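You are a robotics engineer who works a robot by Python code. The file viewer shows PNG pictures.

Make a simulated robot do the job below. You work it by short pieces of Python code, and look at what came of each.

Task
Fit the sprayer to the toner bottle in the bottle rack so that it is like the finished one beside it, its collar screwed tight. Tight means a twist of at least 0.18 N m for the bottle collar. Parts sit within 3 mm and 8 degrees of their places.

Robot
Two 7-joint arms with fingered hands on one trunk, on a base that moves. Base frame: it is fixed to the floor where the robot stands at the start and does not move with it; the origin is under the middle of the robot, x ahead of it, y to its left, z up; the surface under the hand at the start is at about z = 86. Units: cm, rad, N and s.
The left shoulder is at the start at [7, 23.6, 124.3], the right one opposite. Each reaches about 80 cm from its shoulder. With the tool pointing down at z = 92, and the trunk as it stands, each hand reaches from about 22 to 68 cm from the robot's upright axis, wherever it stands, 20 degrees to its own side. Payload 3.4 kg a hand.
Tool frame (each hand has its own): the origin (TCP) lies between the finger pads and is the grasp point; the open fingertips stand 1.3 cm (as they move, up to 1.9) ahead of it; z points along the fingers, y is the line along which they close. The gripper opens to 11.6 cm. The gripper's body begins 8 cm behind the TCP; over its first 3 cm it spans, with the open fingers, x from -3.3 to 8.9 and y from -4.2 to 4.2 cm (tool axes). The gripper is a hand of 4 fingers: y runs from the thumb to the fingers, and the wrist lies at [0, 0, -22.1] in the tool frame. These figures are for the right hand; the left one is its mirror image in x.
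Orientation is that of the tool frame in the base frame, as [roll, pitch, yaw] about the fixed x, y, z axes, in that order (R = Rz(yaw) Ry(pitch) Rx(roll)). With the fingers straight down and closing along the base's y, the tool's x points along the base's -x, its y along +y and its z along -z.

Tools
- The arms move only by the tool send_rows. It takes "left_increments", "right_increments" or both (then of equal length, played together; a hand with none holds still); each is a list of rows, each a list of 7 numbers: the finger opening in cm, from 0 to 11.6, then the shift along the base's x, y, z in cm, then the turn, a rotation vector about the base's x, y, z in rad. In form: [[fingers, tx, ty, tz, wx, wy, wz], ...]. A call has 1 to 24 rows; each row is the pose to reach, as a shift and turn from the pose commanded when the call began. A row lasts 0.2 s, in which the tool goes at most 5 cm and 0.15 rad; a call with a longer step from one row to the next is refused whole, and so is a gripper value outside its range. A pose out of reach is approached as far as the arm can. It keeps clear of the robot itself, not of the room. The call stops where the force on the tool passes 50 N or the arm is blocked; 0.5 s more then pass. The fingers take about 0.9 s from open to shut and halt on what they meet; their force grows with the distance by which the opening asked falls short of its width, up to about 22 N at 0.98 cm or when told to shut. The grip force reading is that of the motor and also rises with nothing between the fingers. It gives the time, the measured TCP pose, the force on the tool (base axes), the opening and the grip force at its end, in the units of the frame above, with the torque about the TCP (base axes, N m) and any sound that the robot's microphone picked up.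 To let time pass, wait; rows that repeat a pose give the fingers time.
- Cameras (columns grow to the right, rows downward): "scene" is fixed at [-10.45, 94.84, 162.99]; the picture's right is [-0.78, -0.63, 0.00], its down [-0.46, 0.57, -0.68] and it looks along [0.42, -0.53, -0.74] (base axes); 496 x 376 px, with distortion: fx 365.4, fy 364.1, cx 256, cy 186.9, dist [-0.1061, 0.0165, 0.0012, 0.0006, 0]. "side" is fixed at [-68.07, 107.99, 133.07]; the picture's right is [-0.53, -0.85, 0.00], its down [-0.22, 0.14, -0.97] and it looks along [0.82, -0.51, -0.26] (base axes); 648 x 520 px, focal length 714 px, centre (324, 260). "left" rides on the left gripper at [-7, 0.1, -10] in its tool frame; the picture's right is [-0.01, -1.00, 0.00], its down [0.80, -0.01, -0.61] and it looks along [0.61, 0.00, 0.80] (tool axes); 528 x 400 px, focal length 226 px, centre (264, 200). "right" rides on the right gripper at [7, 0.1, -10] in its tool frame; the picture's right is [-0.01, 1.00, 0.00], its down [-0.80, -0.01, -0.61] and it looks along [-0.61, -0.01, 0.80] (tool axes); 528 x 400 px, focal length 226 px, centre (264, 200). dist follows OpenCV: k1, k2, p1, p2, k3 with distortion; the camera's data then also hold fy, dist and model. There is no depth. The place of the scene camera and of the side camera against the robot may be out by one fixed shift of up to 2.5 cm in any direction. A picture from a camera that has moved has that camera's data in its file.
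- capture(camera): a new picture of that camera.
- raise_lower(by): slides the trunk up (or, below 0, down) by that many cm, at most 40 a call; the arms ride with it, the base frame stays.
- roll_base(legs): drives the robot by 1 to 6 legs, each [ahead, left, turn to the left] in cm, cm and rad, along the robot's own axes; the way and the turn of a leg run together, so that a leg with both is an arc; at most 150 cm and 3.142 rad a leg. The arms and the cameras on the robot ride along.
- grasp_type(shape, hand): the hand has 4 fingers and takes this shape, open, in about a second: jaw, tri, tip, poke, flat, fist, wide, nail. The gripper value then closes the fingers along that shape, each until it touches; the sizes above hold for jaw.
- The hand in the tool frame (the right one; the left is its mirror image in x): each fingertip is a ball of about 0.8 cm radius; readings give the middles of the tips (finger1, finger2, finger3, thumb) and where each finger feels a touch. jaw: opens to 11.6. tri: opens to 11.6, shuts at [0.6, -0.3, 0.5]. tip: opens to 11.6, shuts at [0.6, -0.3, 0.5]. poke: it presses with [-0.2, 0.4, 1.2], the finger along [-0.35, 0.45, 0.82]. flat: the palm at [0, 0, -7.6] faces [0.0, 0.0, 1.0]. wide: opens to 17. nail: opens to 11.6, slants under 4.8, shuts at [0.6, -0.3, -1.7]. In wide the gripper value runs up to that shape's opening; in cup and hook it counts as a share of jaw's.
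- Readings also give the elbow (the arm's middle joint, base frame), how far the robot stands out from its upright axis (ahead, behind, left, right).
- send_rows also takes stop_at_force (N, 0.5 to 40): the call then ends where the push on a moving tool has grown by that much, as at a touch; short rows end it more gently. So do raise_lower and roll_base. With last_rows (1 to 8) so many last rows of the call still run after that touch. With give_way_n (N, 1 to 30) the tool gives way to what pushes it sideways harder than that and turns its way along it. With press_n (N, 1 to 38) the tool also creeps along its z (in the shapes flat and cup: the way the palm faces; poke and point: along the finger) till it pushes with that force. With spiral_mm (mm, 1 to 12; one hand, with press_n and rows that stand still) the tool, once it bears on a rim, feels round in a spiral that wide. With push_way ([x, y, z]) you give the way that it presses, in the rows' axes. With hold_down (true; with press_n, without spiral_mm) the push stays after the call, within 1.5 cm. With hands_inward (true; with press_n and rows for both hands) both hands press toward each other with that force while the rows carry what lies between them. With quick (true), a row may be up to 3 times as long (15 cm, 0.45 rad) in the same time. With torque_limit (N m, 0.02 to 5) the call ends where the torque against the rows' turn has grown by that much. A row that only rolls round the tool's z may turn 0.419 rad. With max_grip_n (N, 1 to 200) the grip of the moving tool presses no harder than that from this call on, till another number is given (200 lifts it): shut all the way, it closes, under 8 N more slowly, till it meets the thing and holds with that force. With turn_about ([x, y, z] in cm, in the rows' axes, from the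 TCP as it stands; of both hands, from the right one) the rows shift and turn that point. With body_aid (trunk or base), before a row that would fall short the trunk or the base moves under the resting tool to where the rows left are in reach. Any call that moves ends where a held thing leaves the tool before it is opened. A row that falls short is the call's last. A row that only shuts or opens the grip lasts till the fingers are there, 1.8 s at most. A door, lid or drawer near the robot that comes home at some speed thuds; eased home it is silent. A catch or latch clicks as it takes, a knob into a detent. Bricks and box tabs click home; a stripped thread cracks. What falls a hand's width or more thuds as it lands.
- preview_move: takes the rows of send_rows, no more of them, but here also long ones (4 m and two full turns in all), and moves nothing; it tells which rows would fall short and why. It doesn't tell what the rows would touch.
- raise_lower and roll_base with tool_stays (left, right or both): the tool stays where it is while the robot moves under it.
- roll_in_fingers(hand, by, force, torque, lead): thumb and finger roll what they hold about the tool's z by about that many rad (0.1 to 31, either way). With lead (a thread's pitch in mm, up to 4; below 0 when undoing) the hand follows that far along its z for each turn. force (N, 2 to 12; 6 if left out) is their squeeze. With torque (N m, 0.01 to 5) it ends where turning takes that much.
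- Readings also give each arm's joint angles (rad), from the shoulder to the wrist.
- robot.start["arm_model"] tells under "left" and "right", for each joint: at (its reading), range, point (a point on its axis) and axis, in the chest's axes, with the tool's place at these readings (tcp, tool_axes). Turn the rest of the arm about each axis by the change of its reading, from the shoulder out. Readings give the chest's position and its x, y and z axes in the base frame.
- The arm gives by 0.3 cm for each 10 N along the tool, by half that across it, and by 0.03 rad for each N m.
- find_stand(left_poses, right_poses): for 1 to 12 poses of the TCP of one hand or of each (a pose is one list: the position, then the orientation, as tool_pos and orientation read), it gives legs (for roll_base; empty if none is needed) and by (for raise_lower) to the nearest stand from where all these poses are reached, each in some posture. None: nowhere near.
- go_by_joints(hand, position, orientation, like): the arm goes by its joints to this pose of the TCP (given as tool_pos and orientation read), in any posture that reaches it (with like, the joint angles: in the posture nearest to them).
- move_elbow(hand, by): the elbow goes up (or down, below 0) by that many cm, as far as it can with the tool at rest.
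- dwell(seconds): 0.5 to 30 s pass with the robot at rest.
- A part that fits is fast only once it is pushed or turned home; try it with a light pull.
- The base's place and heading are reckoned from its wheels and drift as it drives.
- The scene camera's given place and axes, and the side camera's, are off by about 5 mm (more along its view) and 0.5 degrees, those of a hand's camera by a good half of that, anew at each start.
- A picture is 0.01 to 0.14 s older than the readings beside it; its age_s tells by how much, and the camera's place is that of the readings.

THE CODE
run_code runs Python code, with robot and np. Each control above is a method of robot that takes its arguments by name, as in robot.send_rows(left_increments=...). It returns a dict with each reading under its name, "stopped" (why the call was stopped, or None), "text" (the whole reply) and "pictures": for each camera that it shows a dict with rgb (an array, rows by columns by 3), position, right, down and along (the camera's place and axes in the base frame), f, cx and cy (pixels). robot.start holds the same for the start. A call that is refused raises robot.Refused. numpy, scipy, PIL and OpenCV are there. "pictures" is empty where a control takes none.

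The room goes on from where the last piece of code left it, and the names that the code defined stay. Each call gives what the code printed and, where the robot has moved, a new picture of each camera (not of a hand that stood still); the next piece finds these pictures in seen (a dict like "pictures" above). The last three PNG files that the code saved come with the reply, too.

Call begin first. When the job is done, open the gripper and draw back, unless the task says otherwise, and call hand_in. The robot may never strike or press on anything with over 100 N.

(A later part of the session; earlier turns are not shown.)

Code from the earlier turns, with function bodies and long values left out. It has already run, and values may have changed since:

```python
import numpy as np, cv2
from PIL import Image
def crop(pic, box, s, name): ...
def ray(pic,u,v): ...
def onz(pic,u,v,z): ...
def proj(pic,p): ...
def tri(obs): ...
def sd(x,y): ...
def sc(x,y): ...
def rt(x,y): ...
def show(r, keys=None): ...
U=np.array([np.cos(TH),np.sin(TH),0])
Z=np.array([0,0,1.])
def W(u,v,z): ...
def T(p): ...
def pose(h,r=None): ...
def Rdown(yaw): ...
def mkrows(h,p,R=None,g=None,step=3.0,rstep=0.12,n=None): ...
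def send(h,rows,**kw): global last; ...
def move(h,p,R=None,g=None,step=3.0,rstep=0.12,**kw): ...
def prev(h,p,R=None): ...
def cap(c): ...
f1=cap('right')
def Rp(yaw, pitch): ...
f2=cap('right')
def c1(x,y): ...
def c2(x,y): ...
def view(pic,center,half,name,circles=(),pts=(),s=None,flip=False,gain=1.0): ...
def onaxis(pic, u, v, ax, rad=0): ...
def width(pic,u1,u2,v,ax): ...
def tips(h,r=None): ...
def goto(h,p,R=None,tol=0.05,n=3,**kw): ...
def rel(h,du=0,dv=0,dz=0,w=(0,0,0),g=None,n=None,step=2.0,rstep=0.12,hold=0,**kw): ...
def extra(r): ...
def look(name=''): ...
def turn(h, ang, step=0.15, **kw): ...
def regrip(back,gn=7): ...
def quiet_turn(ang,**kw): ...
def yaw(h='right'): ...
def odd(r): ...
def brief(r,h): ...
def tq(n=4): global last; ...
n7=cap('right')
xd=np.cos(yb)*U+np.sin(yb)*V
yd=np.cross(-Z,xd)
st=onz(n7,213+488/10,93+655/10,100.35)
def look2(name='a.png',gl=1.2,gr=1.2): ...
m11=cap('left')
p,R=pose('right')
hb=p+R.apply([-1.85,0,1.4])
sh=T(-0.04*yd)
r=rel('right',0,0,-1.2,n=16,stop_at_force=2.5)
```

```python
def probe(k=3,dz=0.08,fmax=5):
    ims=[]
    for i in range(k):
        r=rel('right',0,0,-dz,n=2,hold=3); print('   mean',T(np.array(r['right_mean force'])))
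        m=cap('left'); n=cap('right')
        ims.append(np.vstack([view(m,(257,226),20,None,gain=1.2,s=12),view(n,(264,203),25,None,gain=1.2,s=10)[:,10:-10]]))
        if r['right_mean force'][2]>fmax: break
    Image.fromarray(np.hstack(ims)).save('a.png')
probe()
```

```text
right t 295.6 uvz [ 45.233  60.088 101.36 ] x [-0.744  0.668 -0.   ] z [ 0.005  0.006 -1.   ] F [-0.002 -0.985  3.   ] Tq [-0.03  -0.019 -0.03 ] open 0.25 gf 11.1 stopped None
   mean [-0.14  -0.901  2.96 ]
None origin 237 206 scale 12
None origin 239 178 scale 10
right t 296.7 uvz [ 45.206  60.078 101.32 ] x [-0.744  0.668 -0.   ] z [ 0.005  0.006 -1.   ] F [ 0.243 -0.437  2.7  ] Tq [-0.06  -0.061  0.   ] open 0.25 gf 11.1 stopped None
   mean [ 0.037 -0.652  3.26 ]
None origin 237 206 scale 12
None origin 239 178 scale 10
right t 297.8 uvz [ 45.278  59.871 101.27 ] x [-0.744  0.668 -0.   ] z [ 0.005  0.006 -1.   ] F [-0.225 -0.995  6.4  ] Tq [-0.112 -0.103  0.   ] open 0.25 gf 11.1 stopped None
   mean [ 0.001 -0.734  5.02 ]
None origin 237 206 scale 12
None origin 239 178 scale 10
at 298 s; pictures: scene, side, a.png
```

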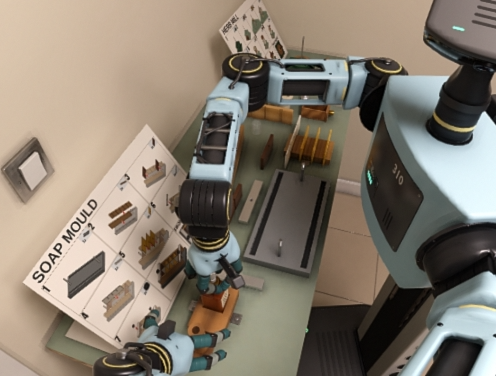

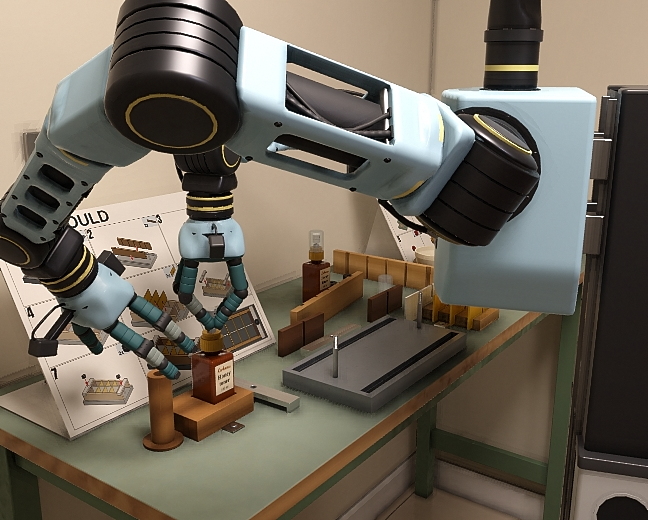

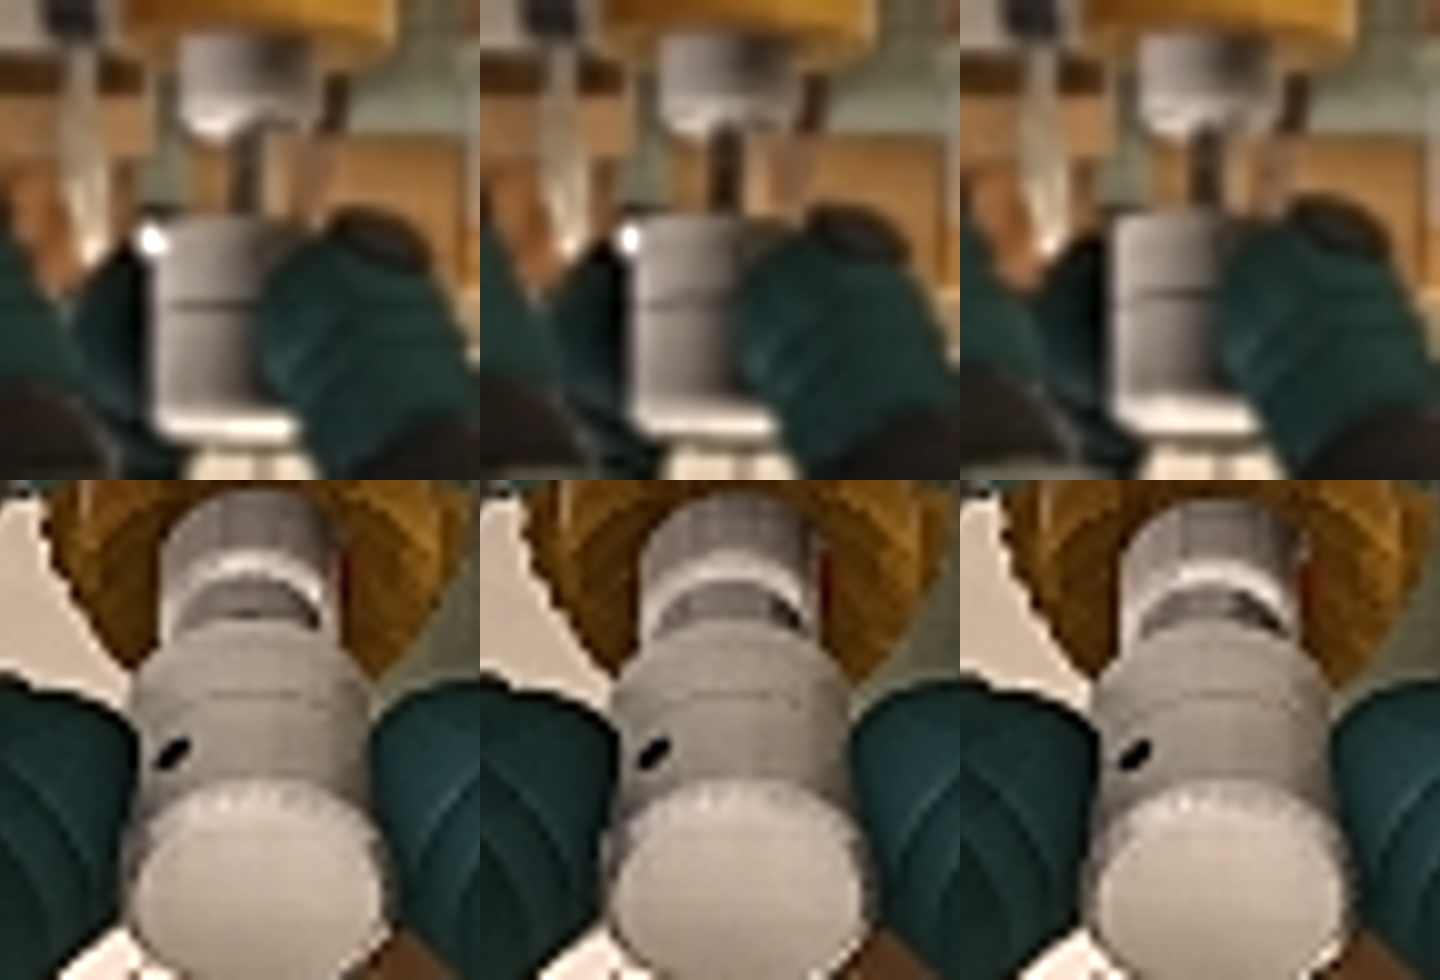

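```python
r=rel('right',g=0,hold=1,max_grip_n=15)
probe(3,0.12,11)
```

```text
right t 298.5 uvz [ 45.282  59.88  101.25 ] x [-0.746  0.666 -0.001] z [ 0.005  0.004 -1.   ] F [-0.254 -0.324  4.7  ] Tq [-0.063 -0.092 -0.02 ] open 0.26 gf 15.2 stopped None
right t 299.6 uvz [ 45.282  59.88  101.25 ] x [-0.746  0.666 -0.001] z [ 0.005  0.004 -1.   ] F [-0.55 -0.74  4.4 ] Tq [-0.068 -0.079 -0.02 ] open 0.26 gf 15.0 stopped None
   mean [ 0.345 -0.11   4.78 ]
None origin 237 206 scale 12
None origin 239 178 scale 10
right t 300.7 uvz [ 45.202  59.872 101.09 ] x [-0.744  0.668 -0.001] z [ 0.004  0.003 -1.   ] F [ 0.474 -1.636  5.8  ] Tq [-0.1   -0.076  0.01 ] open 0.26 gf 15.5 stopped None
   mean [ 0.022 -0.294  6.14 ]
None origin 237 206 scale 12
None origin 239 178 scale 10
right t 301.8 uvz [ 45.201  59.894 101.   ] x [-0.745  0.667 -0.001] z [ 0.006  0.005 -1.   ] F [-0.041 -0.091  6.4  ] Tq [-0.116 -0.112 -0.03 ] open 0.26 gf 14.9 stopped None
   mean [-0.04 -0.53  7.26]
None origin 237 206 scale 12
None origin 239 178 scale 10
at 302 s; pictures: scene, side, a.png
```

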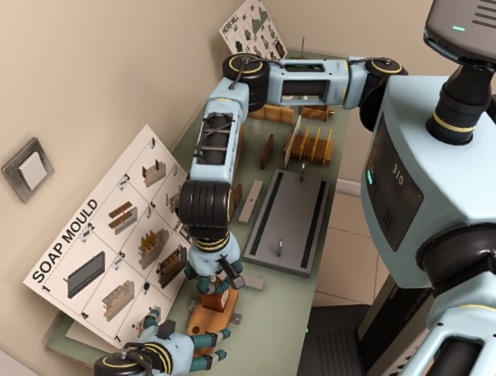

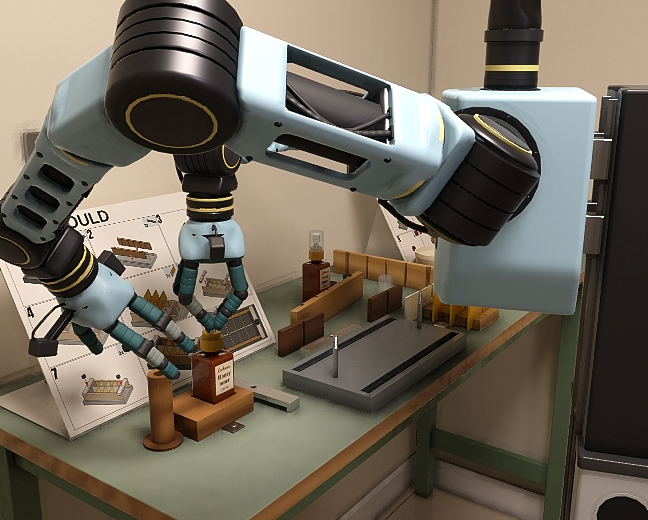

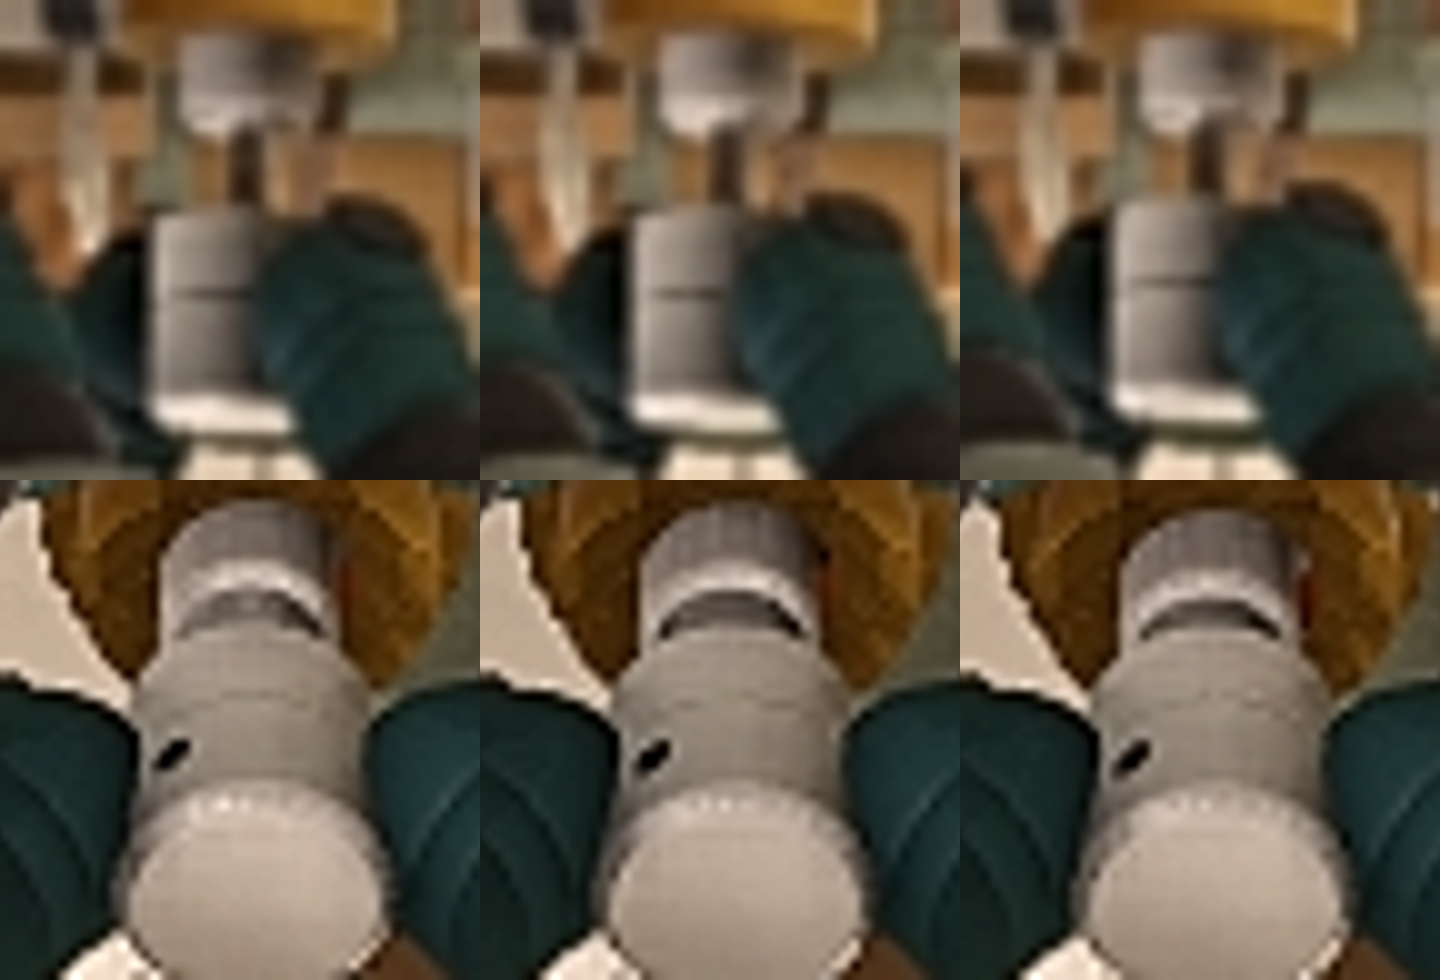

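```python
probe(3,0.16,15)
```

```text
right t 302.9 uvz [ 45.203  59.948 101.08 ] x [-0.744  0.668 -0.003] z [ 0.008  0.004 -1.   ] F [0.355 0.06  9.3  ] Tq [-0.112 -0.103 -0.01 ] open 0.26 gf 14.8 stopped None
   mean [ 0.037 -0.652  8.95 ]
None origin 237 206 scale 12
None origin 239 178 scale 10
right t 304.0 uvz [ 45.203  59.948 101.03 ] x [-0.744  0.668 -0.003] z [ 0.008  0.004 -1.   ] F [ 0.395 -0.833  9.7  ] Tq [-0.101 -0.152  0.01 ] open 0.26 gf 15.3 stopped None
   mean [-0.319 -0.274 10.34 ]
None origin 237 206 scale 12
None origin 239 178 scale 10
right t 305.1 uvz [ 45.277  59.795 100.77 ] x [-0.744  0.668 -0.003] z [ 0.008  0.004 -1.   ] F [ 0.049 -1.117  7.7  ] Tq [-0.106 -0.139 -0.02 ] open 0.26 gf 14.7 stopped None
  !! heard: snap
   mean [-0.188 -0.201  7.79 ]
None origin 237 206 scale 12
None origin 239 178 scale 10
at 305 s; pictures: scene, right, side, a.png
```

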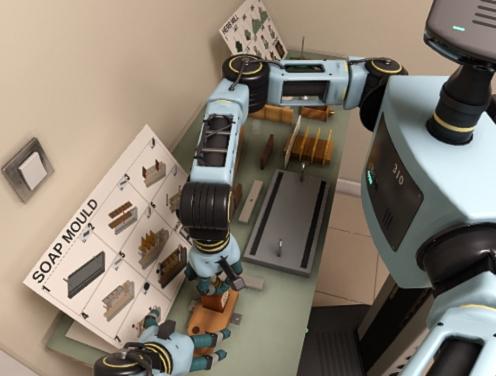

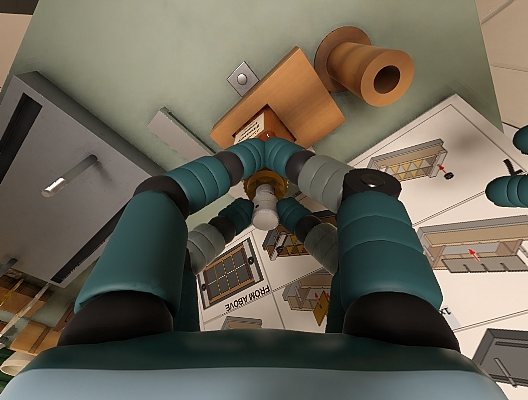

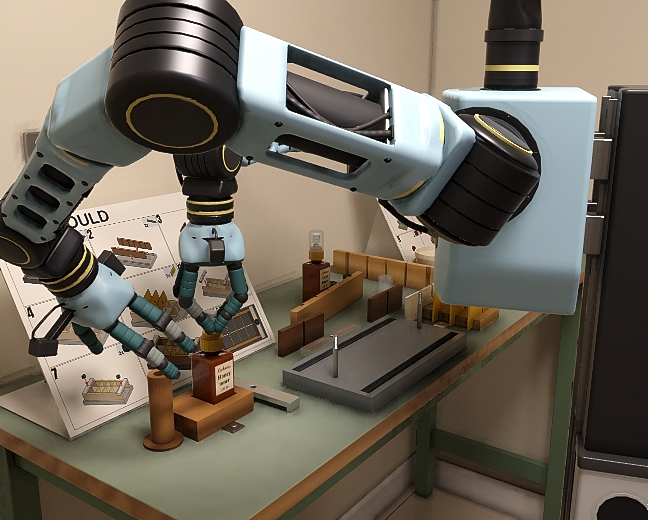

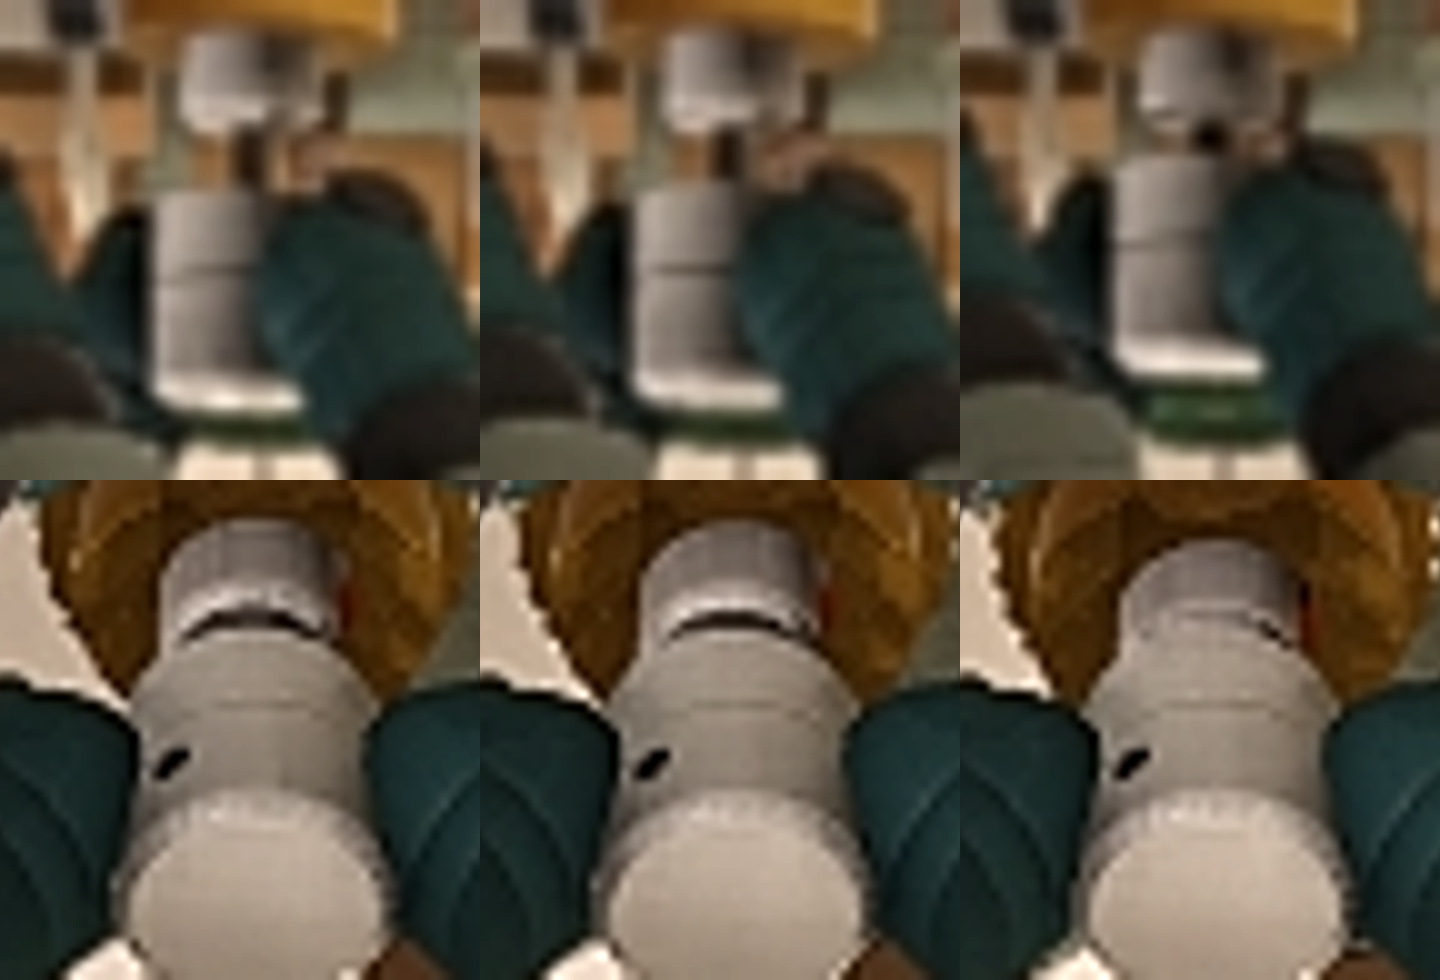

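```python
r=rel('right',0,0,0.3,n=3,hold=3); print(T(np.array(r['right_mean force'])))
rel('right',g=4.0,hold=1)
rel('right',0,0,4,step=1.0)
rel('left',0,3,2,step=1.5)
move('right',W(43,58.6,105),Rdown(np.pi),g=11.6,step=1.5)
move('right',W(43,58.6,101),Rp(np.pi,0.5),step=1.5,stop_at_force=5)
q1=cap('right')
view(q1,st-Z*1.5,60,'a.png',gain=1.1);
```

```text
right t 306.4 uvz [ 45.286  59.791 100.81 ] x [-0.747  0.665 -0.002] z [ 0.006  0.004 -1.   ] F [-0.316 -0.954  5.4  ] Tq [-0.046 -0.078  0.03 ] open 0.24 gf 14.7 stopped None
[-0.23  -0.467  4.05 ]
right t 308.4 uvz [ 45.293  59.831 100.81 ] x [-0.745  0.667  0.002] z [ 0.003  0.006 -1.   ] F [-0.031 -0.315  0.2  ] Tq [0.004 0.009 0.   ] open 4.0 gf 0.1 stopped None
right t 309.7 uvz [ 45.185  59.759 104.61 ] x [-0.745  0.667  0.   ] z [ 0.004  0.005 -1.   ] F [-0.375  0.386 -0.5  ] Tq [ 0.005 -0.013 -0.03 ] open 4.02 gf 0.1 stopped None
left t 310.8 uvz [ 47.238  73.923 102.25 ] x [ 0.001 -0.792  0.61 ] z [ 0.005 -0.61  -0.792] F [ 0.163  0.365 -0.1  ] Tq [-0.017 -0.014  0.03 ] open 11.55 gf 0.1 stopped None
right t 312.7 uvz [ 43.178  58.75  105.05 ] x [-1.     0.001 -0.002] z [ 0.002 -0.003 -1.   ] F [0.052 0.853 0.5  ] Tq [-0.005  0.013 -0.04 ] open 11.55 gf 0.0 stopped None
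right t 315.0 uvz [ 42.861  58.53  101.06 ] x [-0.879  0.003 -0.477] z [ 0.477  0.005 -0.879] F [1.026 0.09  0.1  ] Tq [ 0.03   0.019 -0.03 ] open 11.55 gf 0.0 stopped None
a.png origin 206 125 scale 8
at 315 s; pictures: scene, right, left, side, a.png
```

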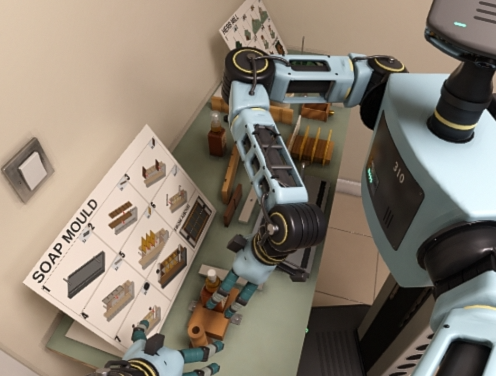

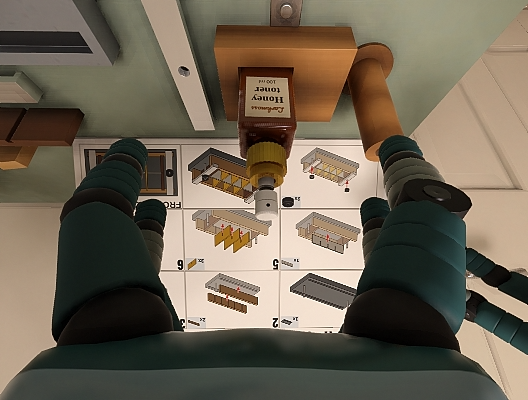

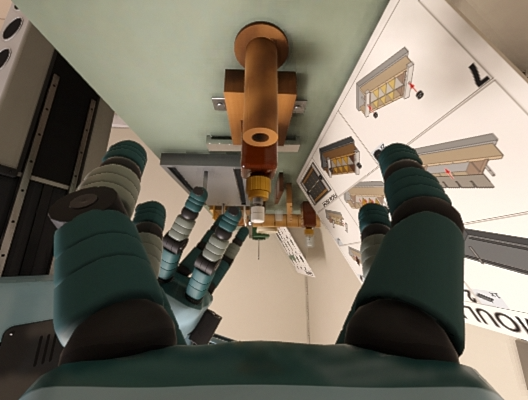

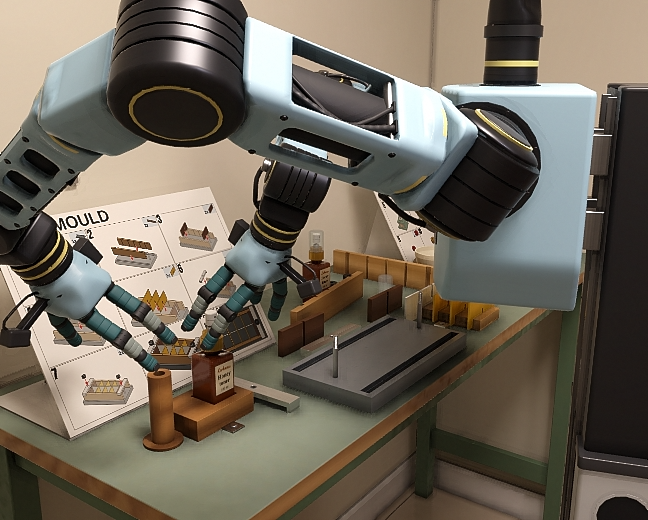

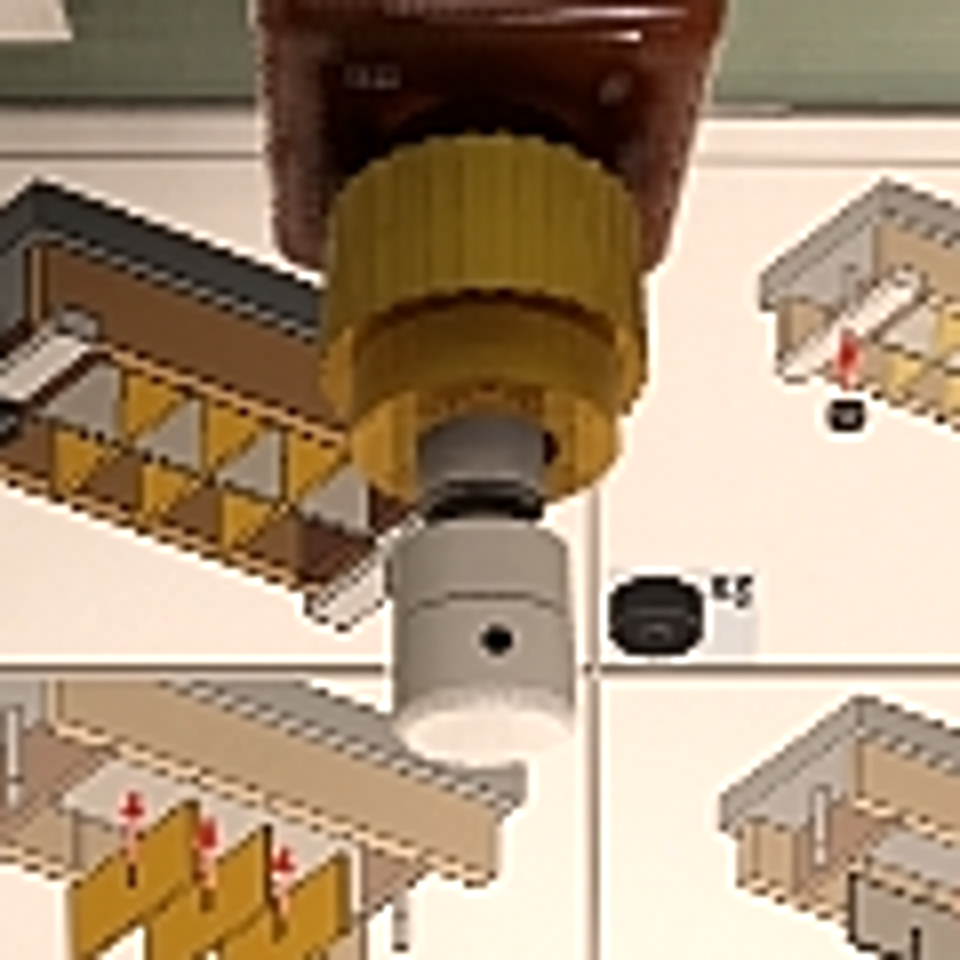

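```python
def edge_dir(pic,us,v0,z,win=4):
    g=pic['rgb'].astype(float).sum(2); P=[]
    for u in us:
        vv=int(round(v0(u))); col=g[vv-win:vv+win+1,u]; d=np.abs(np.diff(col)); k=d.argmax(); lo=max(0,k-1); w=d[lo:k+2]
        v=vv-win+1+(np.arange(lo,lo+len(w))*w).sum()/w.sum(); P.append(T(onz(pic,u+.5,v,z)))
    P=np.array(P); s=np.polyfit(P[:,1],P[:,0],1)[0]; return 180-np.degrees(np.arctan(s))
print('fin label f1',edge_dir(f1,range(250,279),lambda u:152.7,93.5,3),'f2',edge_dir(f2,range(240,286),lambda u:115.5,93.5,3))
print('my label q1',edge_dir(q1,range(247,288),lambda u:117+(u-247)*.04,94.2,3),'n7',edge_dir(n7,range(247,284),lambda u:100.6+(u-245)*.065,94.2,2))
a=view(f2,(262,213),18,None,s=22,gain=1.2); b=view(q1,(266,204),18,None,s=22,gain=1.2)
Image.fromarray(np.hstack([a,b])).save('a.png')
view(q1,(267,100),35,'b.png')
np.set_printoptions(linewidth=250)
print(q1['rgb'][202:208,251:282].mean(2).round(0).astype(int))
print(f2['rgb'][212:218,247:278].mean(2).round(0).astype(int))
```

```text
fin label f1 177.72915986500368 f2 176.59562275403033
my label q1 177.0814050335749 n7 176.6039844602329
None origin 244 195 scale 22
None origin 248 186 scale 22
b.png origin 232 65 scale 14
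[[206 228 222 238 121  85 107 111 114 120 124 127 129 130 133 138 146 148 144 135 134 135 138 138 139 129 162 242 181 145 254]
 [223 214 215 239 115  92 105 108 114 121 124 126 129 132 138 160  63  68 121 147 137 136 137 140 136 128 141 241 180 146 253]
 [213 214 215 239 112  91 105 110 115 120 126 127 131 134 148  62   0   3   7 163 139 137 138 140 137 131 147 243 180 144 251]
 [214 213 213 239 113  93 106 111 115 119 125 129 131 133 148  64   0   2   6 146 140 138 138 139 139 133 127 245 179 142 244]
 [213 215 217 239 112  91 106 110 116 120 126 129 131 133 138 161  66  42 125 151 138 140 139 140 138 133 125 246 179 142 233]
 [239 239 238 249 117  93 106 111 115 120 125 129 132 133 134 140 151 155 146 138 138 139 140 141 139 135 124 251 191 151 246]]
[[143 145 151 129 103 108 111 113 116 120 123 119 126 132 141 150 146 142 141 142 144 145 148 148 149 149 154 151 148 147 144]
 [145 144 154 130 104 106 109 114 117 120 126 122 130 145  85  44  88 156 144 143 146 146 148 148 148 151 155 150 148 147 143]
 [144 144 154 128 103 107 107 113 117 122 126 124 134 118  49  63  50 111 148 145 147 149 151 150 149 150 155 148 148 145 142]
 [143 146 152 129 102 107 111 113 118 122 126 125 133 106  49  62  51 129 150 147 146 149 150 151 150 151 155 151 150 147 143]
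 [143 145 152 125 105 108 111 115 120 123 129 125 132 149  88  42  94 158 145 147 148 148 152 153 152 152 158 148 148 144 143]
 [144 146 153 127 104 107 110 113 119 125 127 126 131 136 148 155 154 147 146 147 148 151 153 153 152 154 158 149 149 146 143]]
at 315 s; pictures: a.png, b.png
```

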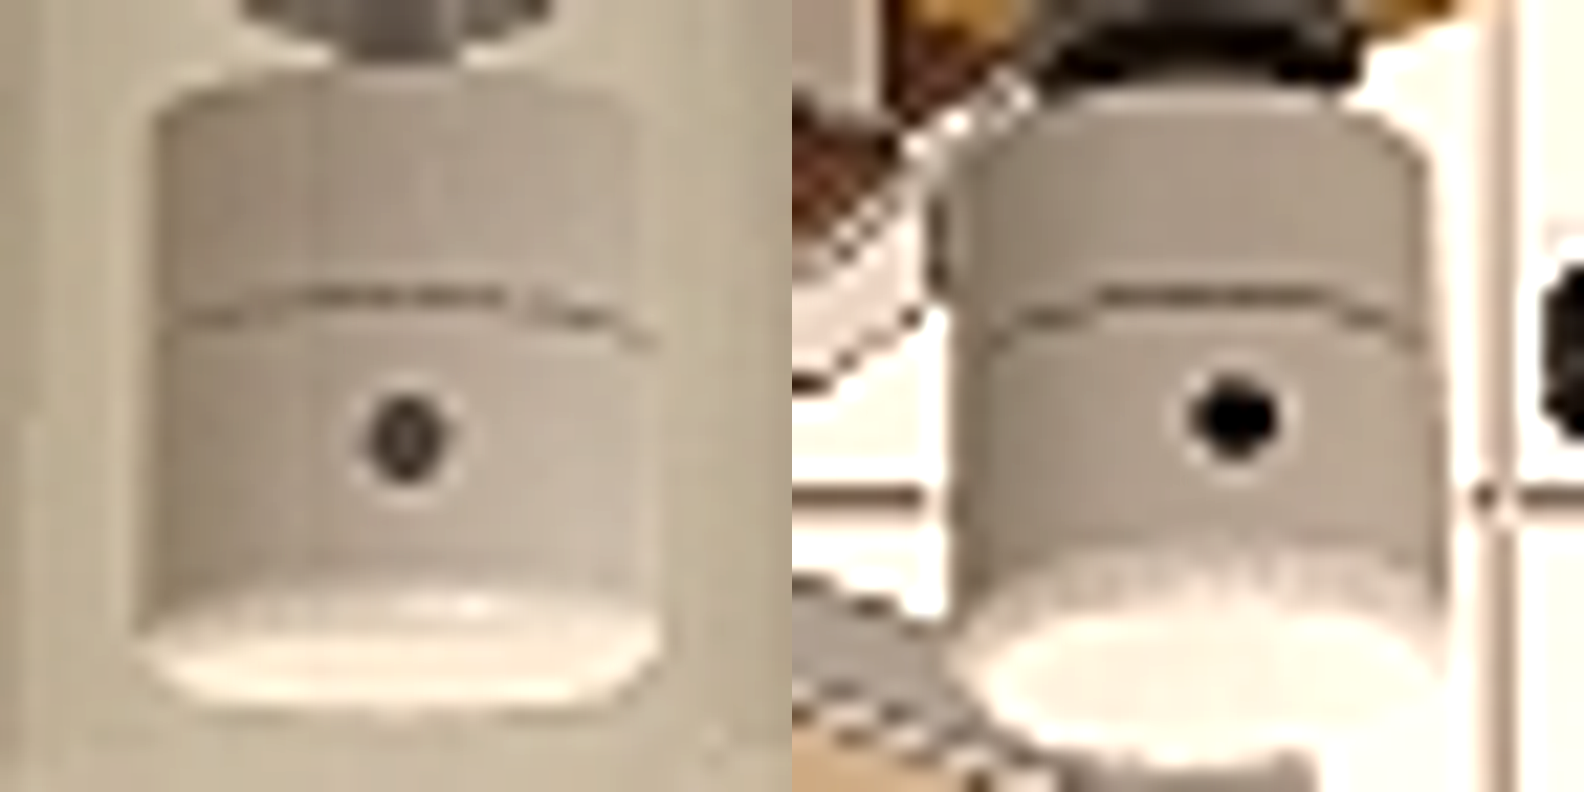

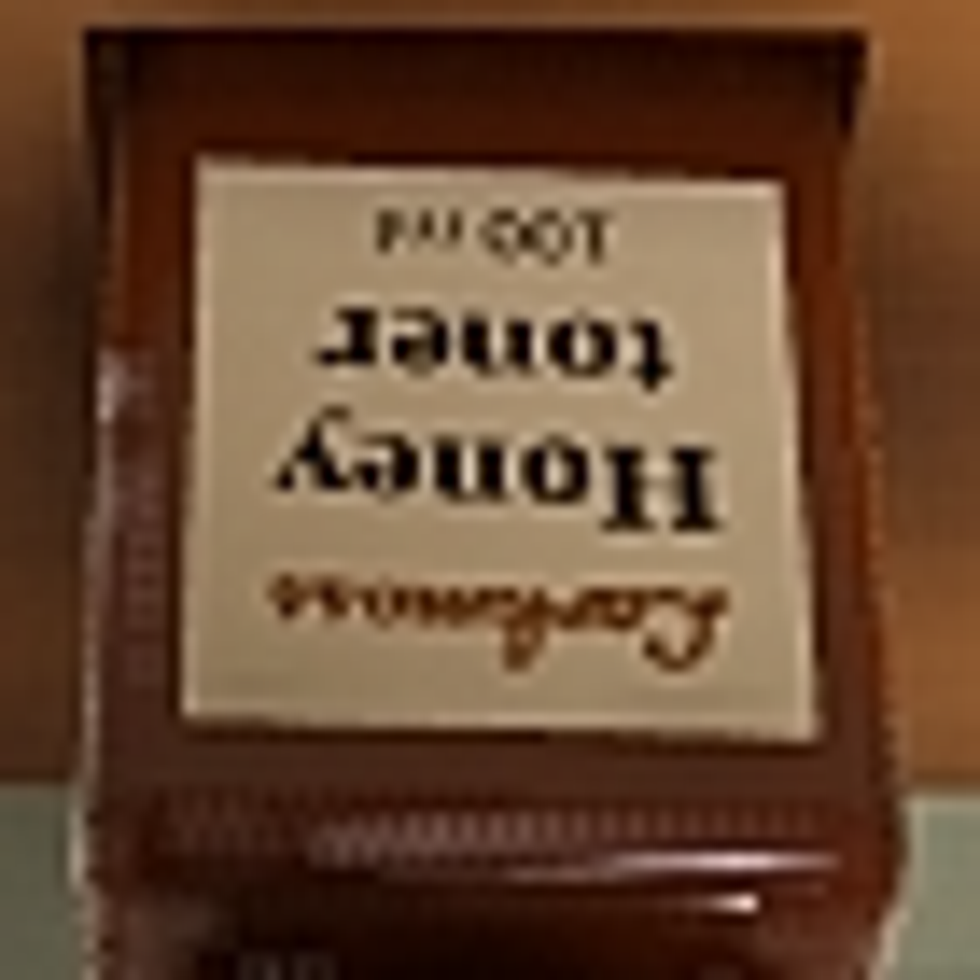

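```python
m15=cap('left')
hc,e=tri([(q1,266.4,216),(m15,257,220)]); print(T(hc),e)
rel('right',0,0,3.5,step=1.5)
move('right',W(T(hc)[0]+1.9,T(hc)[1],104.5),Rdown(np.pi),step=1.5)
rel('right',g=3.0,hold=1)
rel('left',0,-2,-1.5,step=1.5)
rel('right',0,0,-3.6,step=0.6,stop_at_force=2.5)
m16=cap('left'); n16=cap('right')
a=view(m16,hc,30,None,s=12,gain=1.2); b=view(n16,(264,155),45,None,s=8,gain=1.1)
Image.fromarray(np.hstack([a,b])).save('a.png')
```

```text
[ 46.666  58.563 101.268] [0.1, 0.1]
right t 316.0 uvz [ 42.875  58.512 104.72 ] x [-0.879  0.003 -0.477] z [ 0.477  0.005 -0.879] F [-0.324  0.254  0.5  ] Tq [ 0.018 -0.008  0.   ] open 11.55 gf 0.0 stopped None
right t 317.6 uvz [ 48.527  58.464 104.24 ] x [-1.  0.  0.] z [-0.    -0.003 -1.   ] F [-0.355 -0.06  -0.4  ] Tq [ 0.026  0.01  -0.01 ] open 11.55 gf 0.0 stopped None
right t 320.1 uvz [ 48.545  58.456 104.23 ] x [-1.     0.    -0.002] z [ 0.002 -0.003 -1.   ] F [-1.026 -0.09   0.1  ] Tq [-0.005  0.013 -0.03 ] open 3.01 gf 0.1 stopped None
left t 321.1 uvz [ 47.212  72.171 100.8  ] x [ 0.002 -0.792  0.61 ] z [ 0.003 -0.61  -0.792] F [ 1.045 -0.357  0.3  ] Tq [-0.008 -0.018  0.02 ] open 11.55 gf 0.1 stopped None
right t 323.1 uvz [ 48.537  58.733 100.68 ] x [-1.     0.    -0.002] z [ 0.002 -0.003 -1.   ] F [0.651 0.476 0.2  ] Tq [ 0.005 -0.013  0.02 ] open 3.05 gf 0.0 stopped None
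None origin 226 201 scale 12
None origin 219 110 scale 8
at 323 s; pictures: scene, right, left, side, a.png
```

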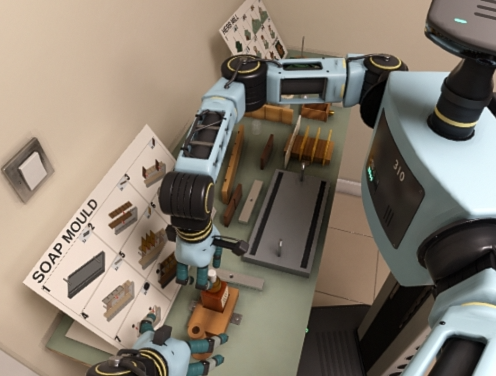

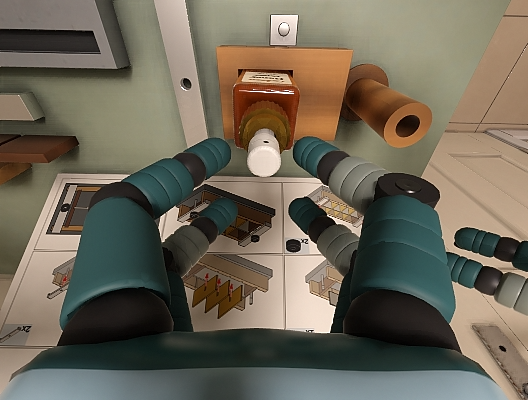

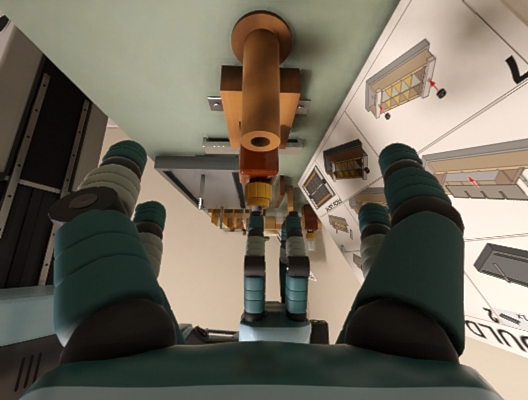

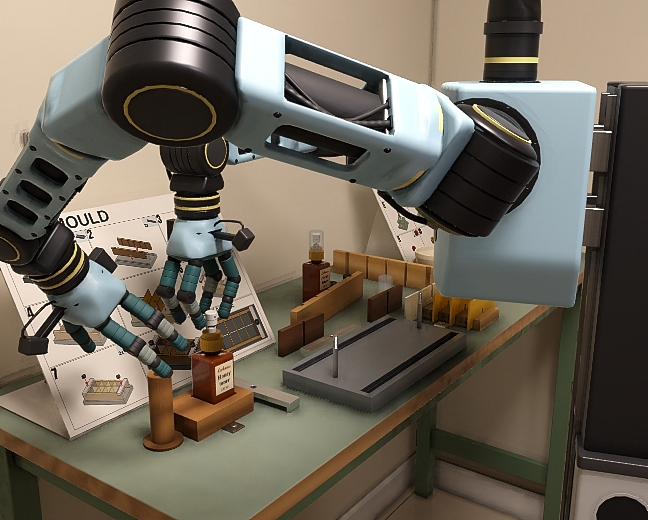

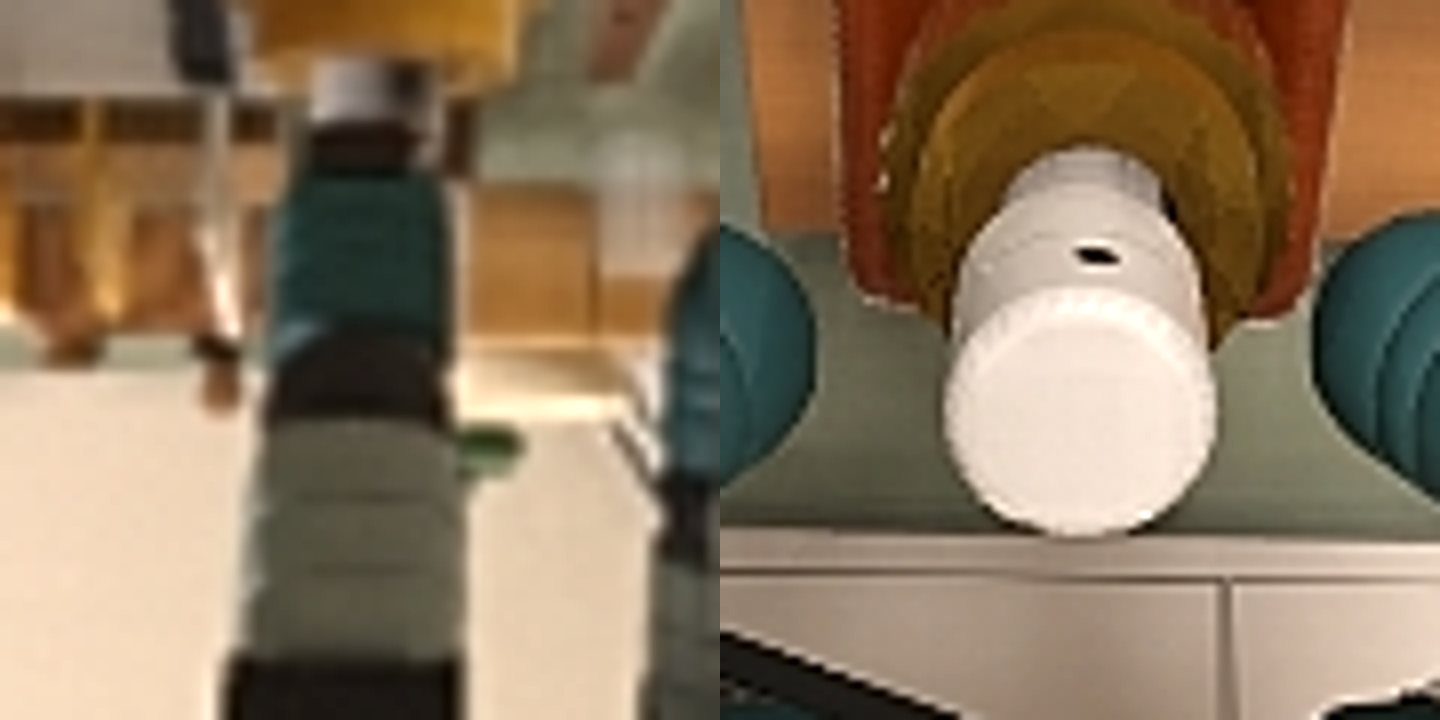

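```python
rel('right',0.06,0.09,0.05)
rel('right',g=2.2)
r=rel('right',g=0,hold=5,max_grip_n=5); extra(r)
n17=cap('right')
r=rel('right',w=(0,0,0.08),n=4,hold=2,turn_about=[float(x) for x in -1.9*U],torque_limit=0.1); extra(r)
n18=cap('right')
for g in (1.7,2.1,3.0): rel('right',g=g,hold=1)
rel('right',w=(0,0,-0.08),n=2,turn_about=[float(x) for x in -1.9*U])
n19=cap('right')
Image.fromarray(np.hstack([view(n,(264,135),(28,45),None,s=9,gain=1.0) for n in (n17,n18,n19)])).save('a.png')
```

```text
right t 323.6 uvz [ 48.561  58.909 100.71 ] x [-1.     0.    -0.002] z [ 0.002 -0.003 -1.   ] F [-1.035  0.134 -0.6  ] Tq [0.02  0.046 0.02 ] open 3.05 gf 0.0 stopped None
right t 325.0 uvz [ 48.579  58.9   100.71 ] x [-1.     0.    -0.002] z [ 0.002 -0.003 -1.   ] F [-0.855 -0.933 -0.2  ] Tq [ 0.003  0.031 -0.01 ] open 2.29 gf 0.0 stopped None
right t 326.8 uvz [ 48.579  58.9   100.69 ] x [-1.     0.    -0.002] z [ 0.002 -0.003 -1.   ] F [ 0.059 -1.34   0.2  ] Tq [ 0.063 -0.006 -0.03 ] open 0.87 gf 5.1 stopped None
   left_mean force: [0.14, -0.06, 0.09]
   left_fingertips: [[-1.96, 6.62, 0.5], [1.94, 6.65, 0.48], [1.86, -6.64, 0.5], [-1.93, -6.61, 0.5]]
   right_mean force: [0.13, -0.11, 0.18]
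   right_fingertips: [[1.88, 1.46, 0.46], [-1.86, 0.53, 0.46], [-1.83, -0.56, 0.42], [1.83, -1.46, 0.4]]
   right_touch: [[1.79, 0.79, 0.4], -, -, [1.89, -0.81, 0.41]]
   right joints allow a turn about the tool's z of: [2.793, -2.967]
right t 328.1 uvz [ 48.692  58.981 100.73 ] x [-0.997 -0.077 -0.001] z [ 0.001 -0.005 -1.   ] F [ 0.69  -0.418  0.   ] Tq [-0.012 -0.027 -0.02 ] open 0.87 gf 5.0 stopped None
   left_mean force: [0.3, 0.11, -0.22]
   left_fingertips: [[-1.96, 6.62, 0.5], [1.94, 6.65, 0.48], [1.86, -6.64, 0.5], [-1.93, -6.61, 0.5]]
   right_mean force: [0.23, 0.04, -0.09]
   right_fingertips: [[1.88, 1.36, 0.56], [-1.86, 0.53, 0.46], [-1.83, -0.56, 0.42], [1.83, -1.46, 0.4]]
   right_touch: [[1.75, 0.83, 0.45], -, -, [1.86, -0.83, 0.44]]
   right joints allow a turn about the tool's z of: [2.967, -2.967]
right t 329.3 uvz [ 48.683  58.985 100.76 ] x [-0.997 -0.077  0.001] z [-0.001 -0.005 -1.   ] F [ 0.701  0.344 -0.3  ] Tq [-0.006  0.036  0.   ] open 1.64 gf 0.1 stopped None
right t 330.1 uvz [ 48.683  58.985 100.77 ] x [-0.997 -0.077  0.001] z [-0.001 -0.005 -1.   ] F [ 0.021  0.538 -1.   ] Tq [-0.019  0.03   0.01 ] open 1.94 gf 0.0 stopped None
right t 331.1 uvz [ 48.683  58.985 100.77 ] x [-0.997 -0.077  0.001] z [-0.001 -0.005 -1.   ] F [ 0.497 -0.113  0.1  ] Tq [-0.017 -0.014  0.01 ] open 2.79 gf 0.1 stopped None
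right t 332.0 uvz [ 48.582  58.932 100.69 ] x [-1.    -0.008  0.   ] z [ 0.    -0.008 -1.   ] F [-0.761  0.012  0.8  ] Tq [ 0.005 -0.013  0.01 ] open 2.79 gf 0.0 stopped None
None origin 236 90 scale 9
None origin 236 90 scale 9
None origin 236 90 scale 9
at 332 s; pictures: scene, side, a.png
```

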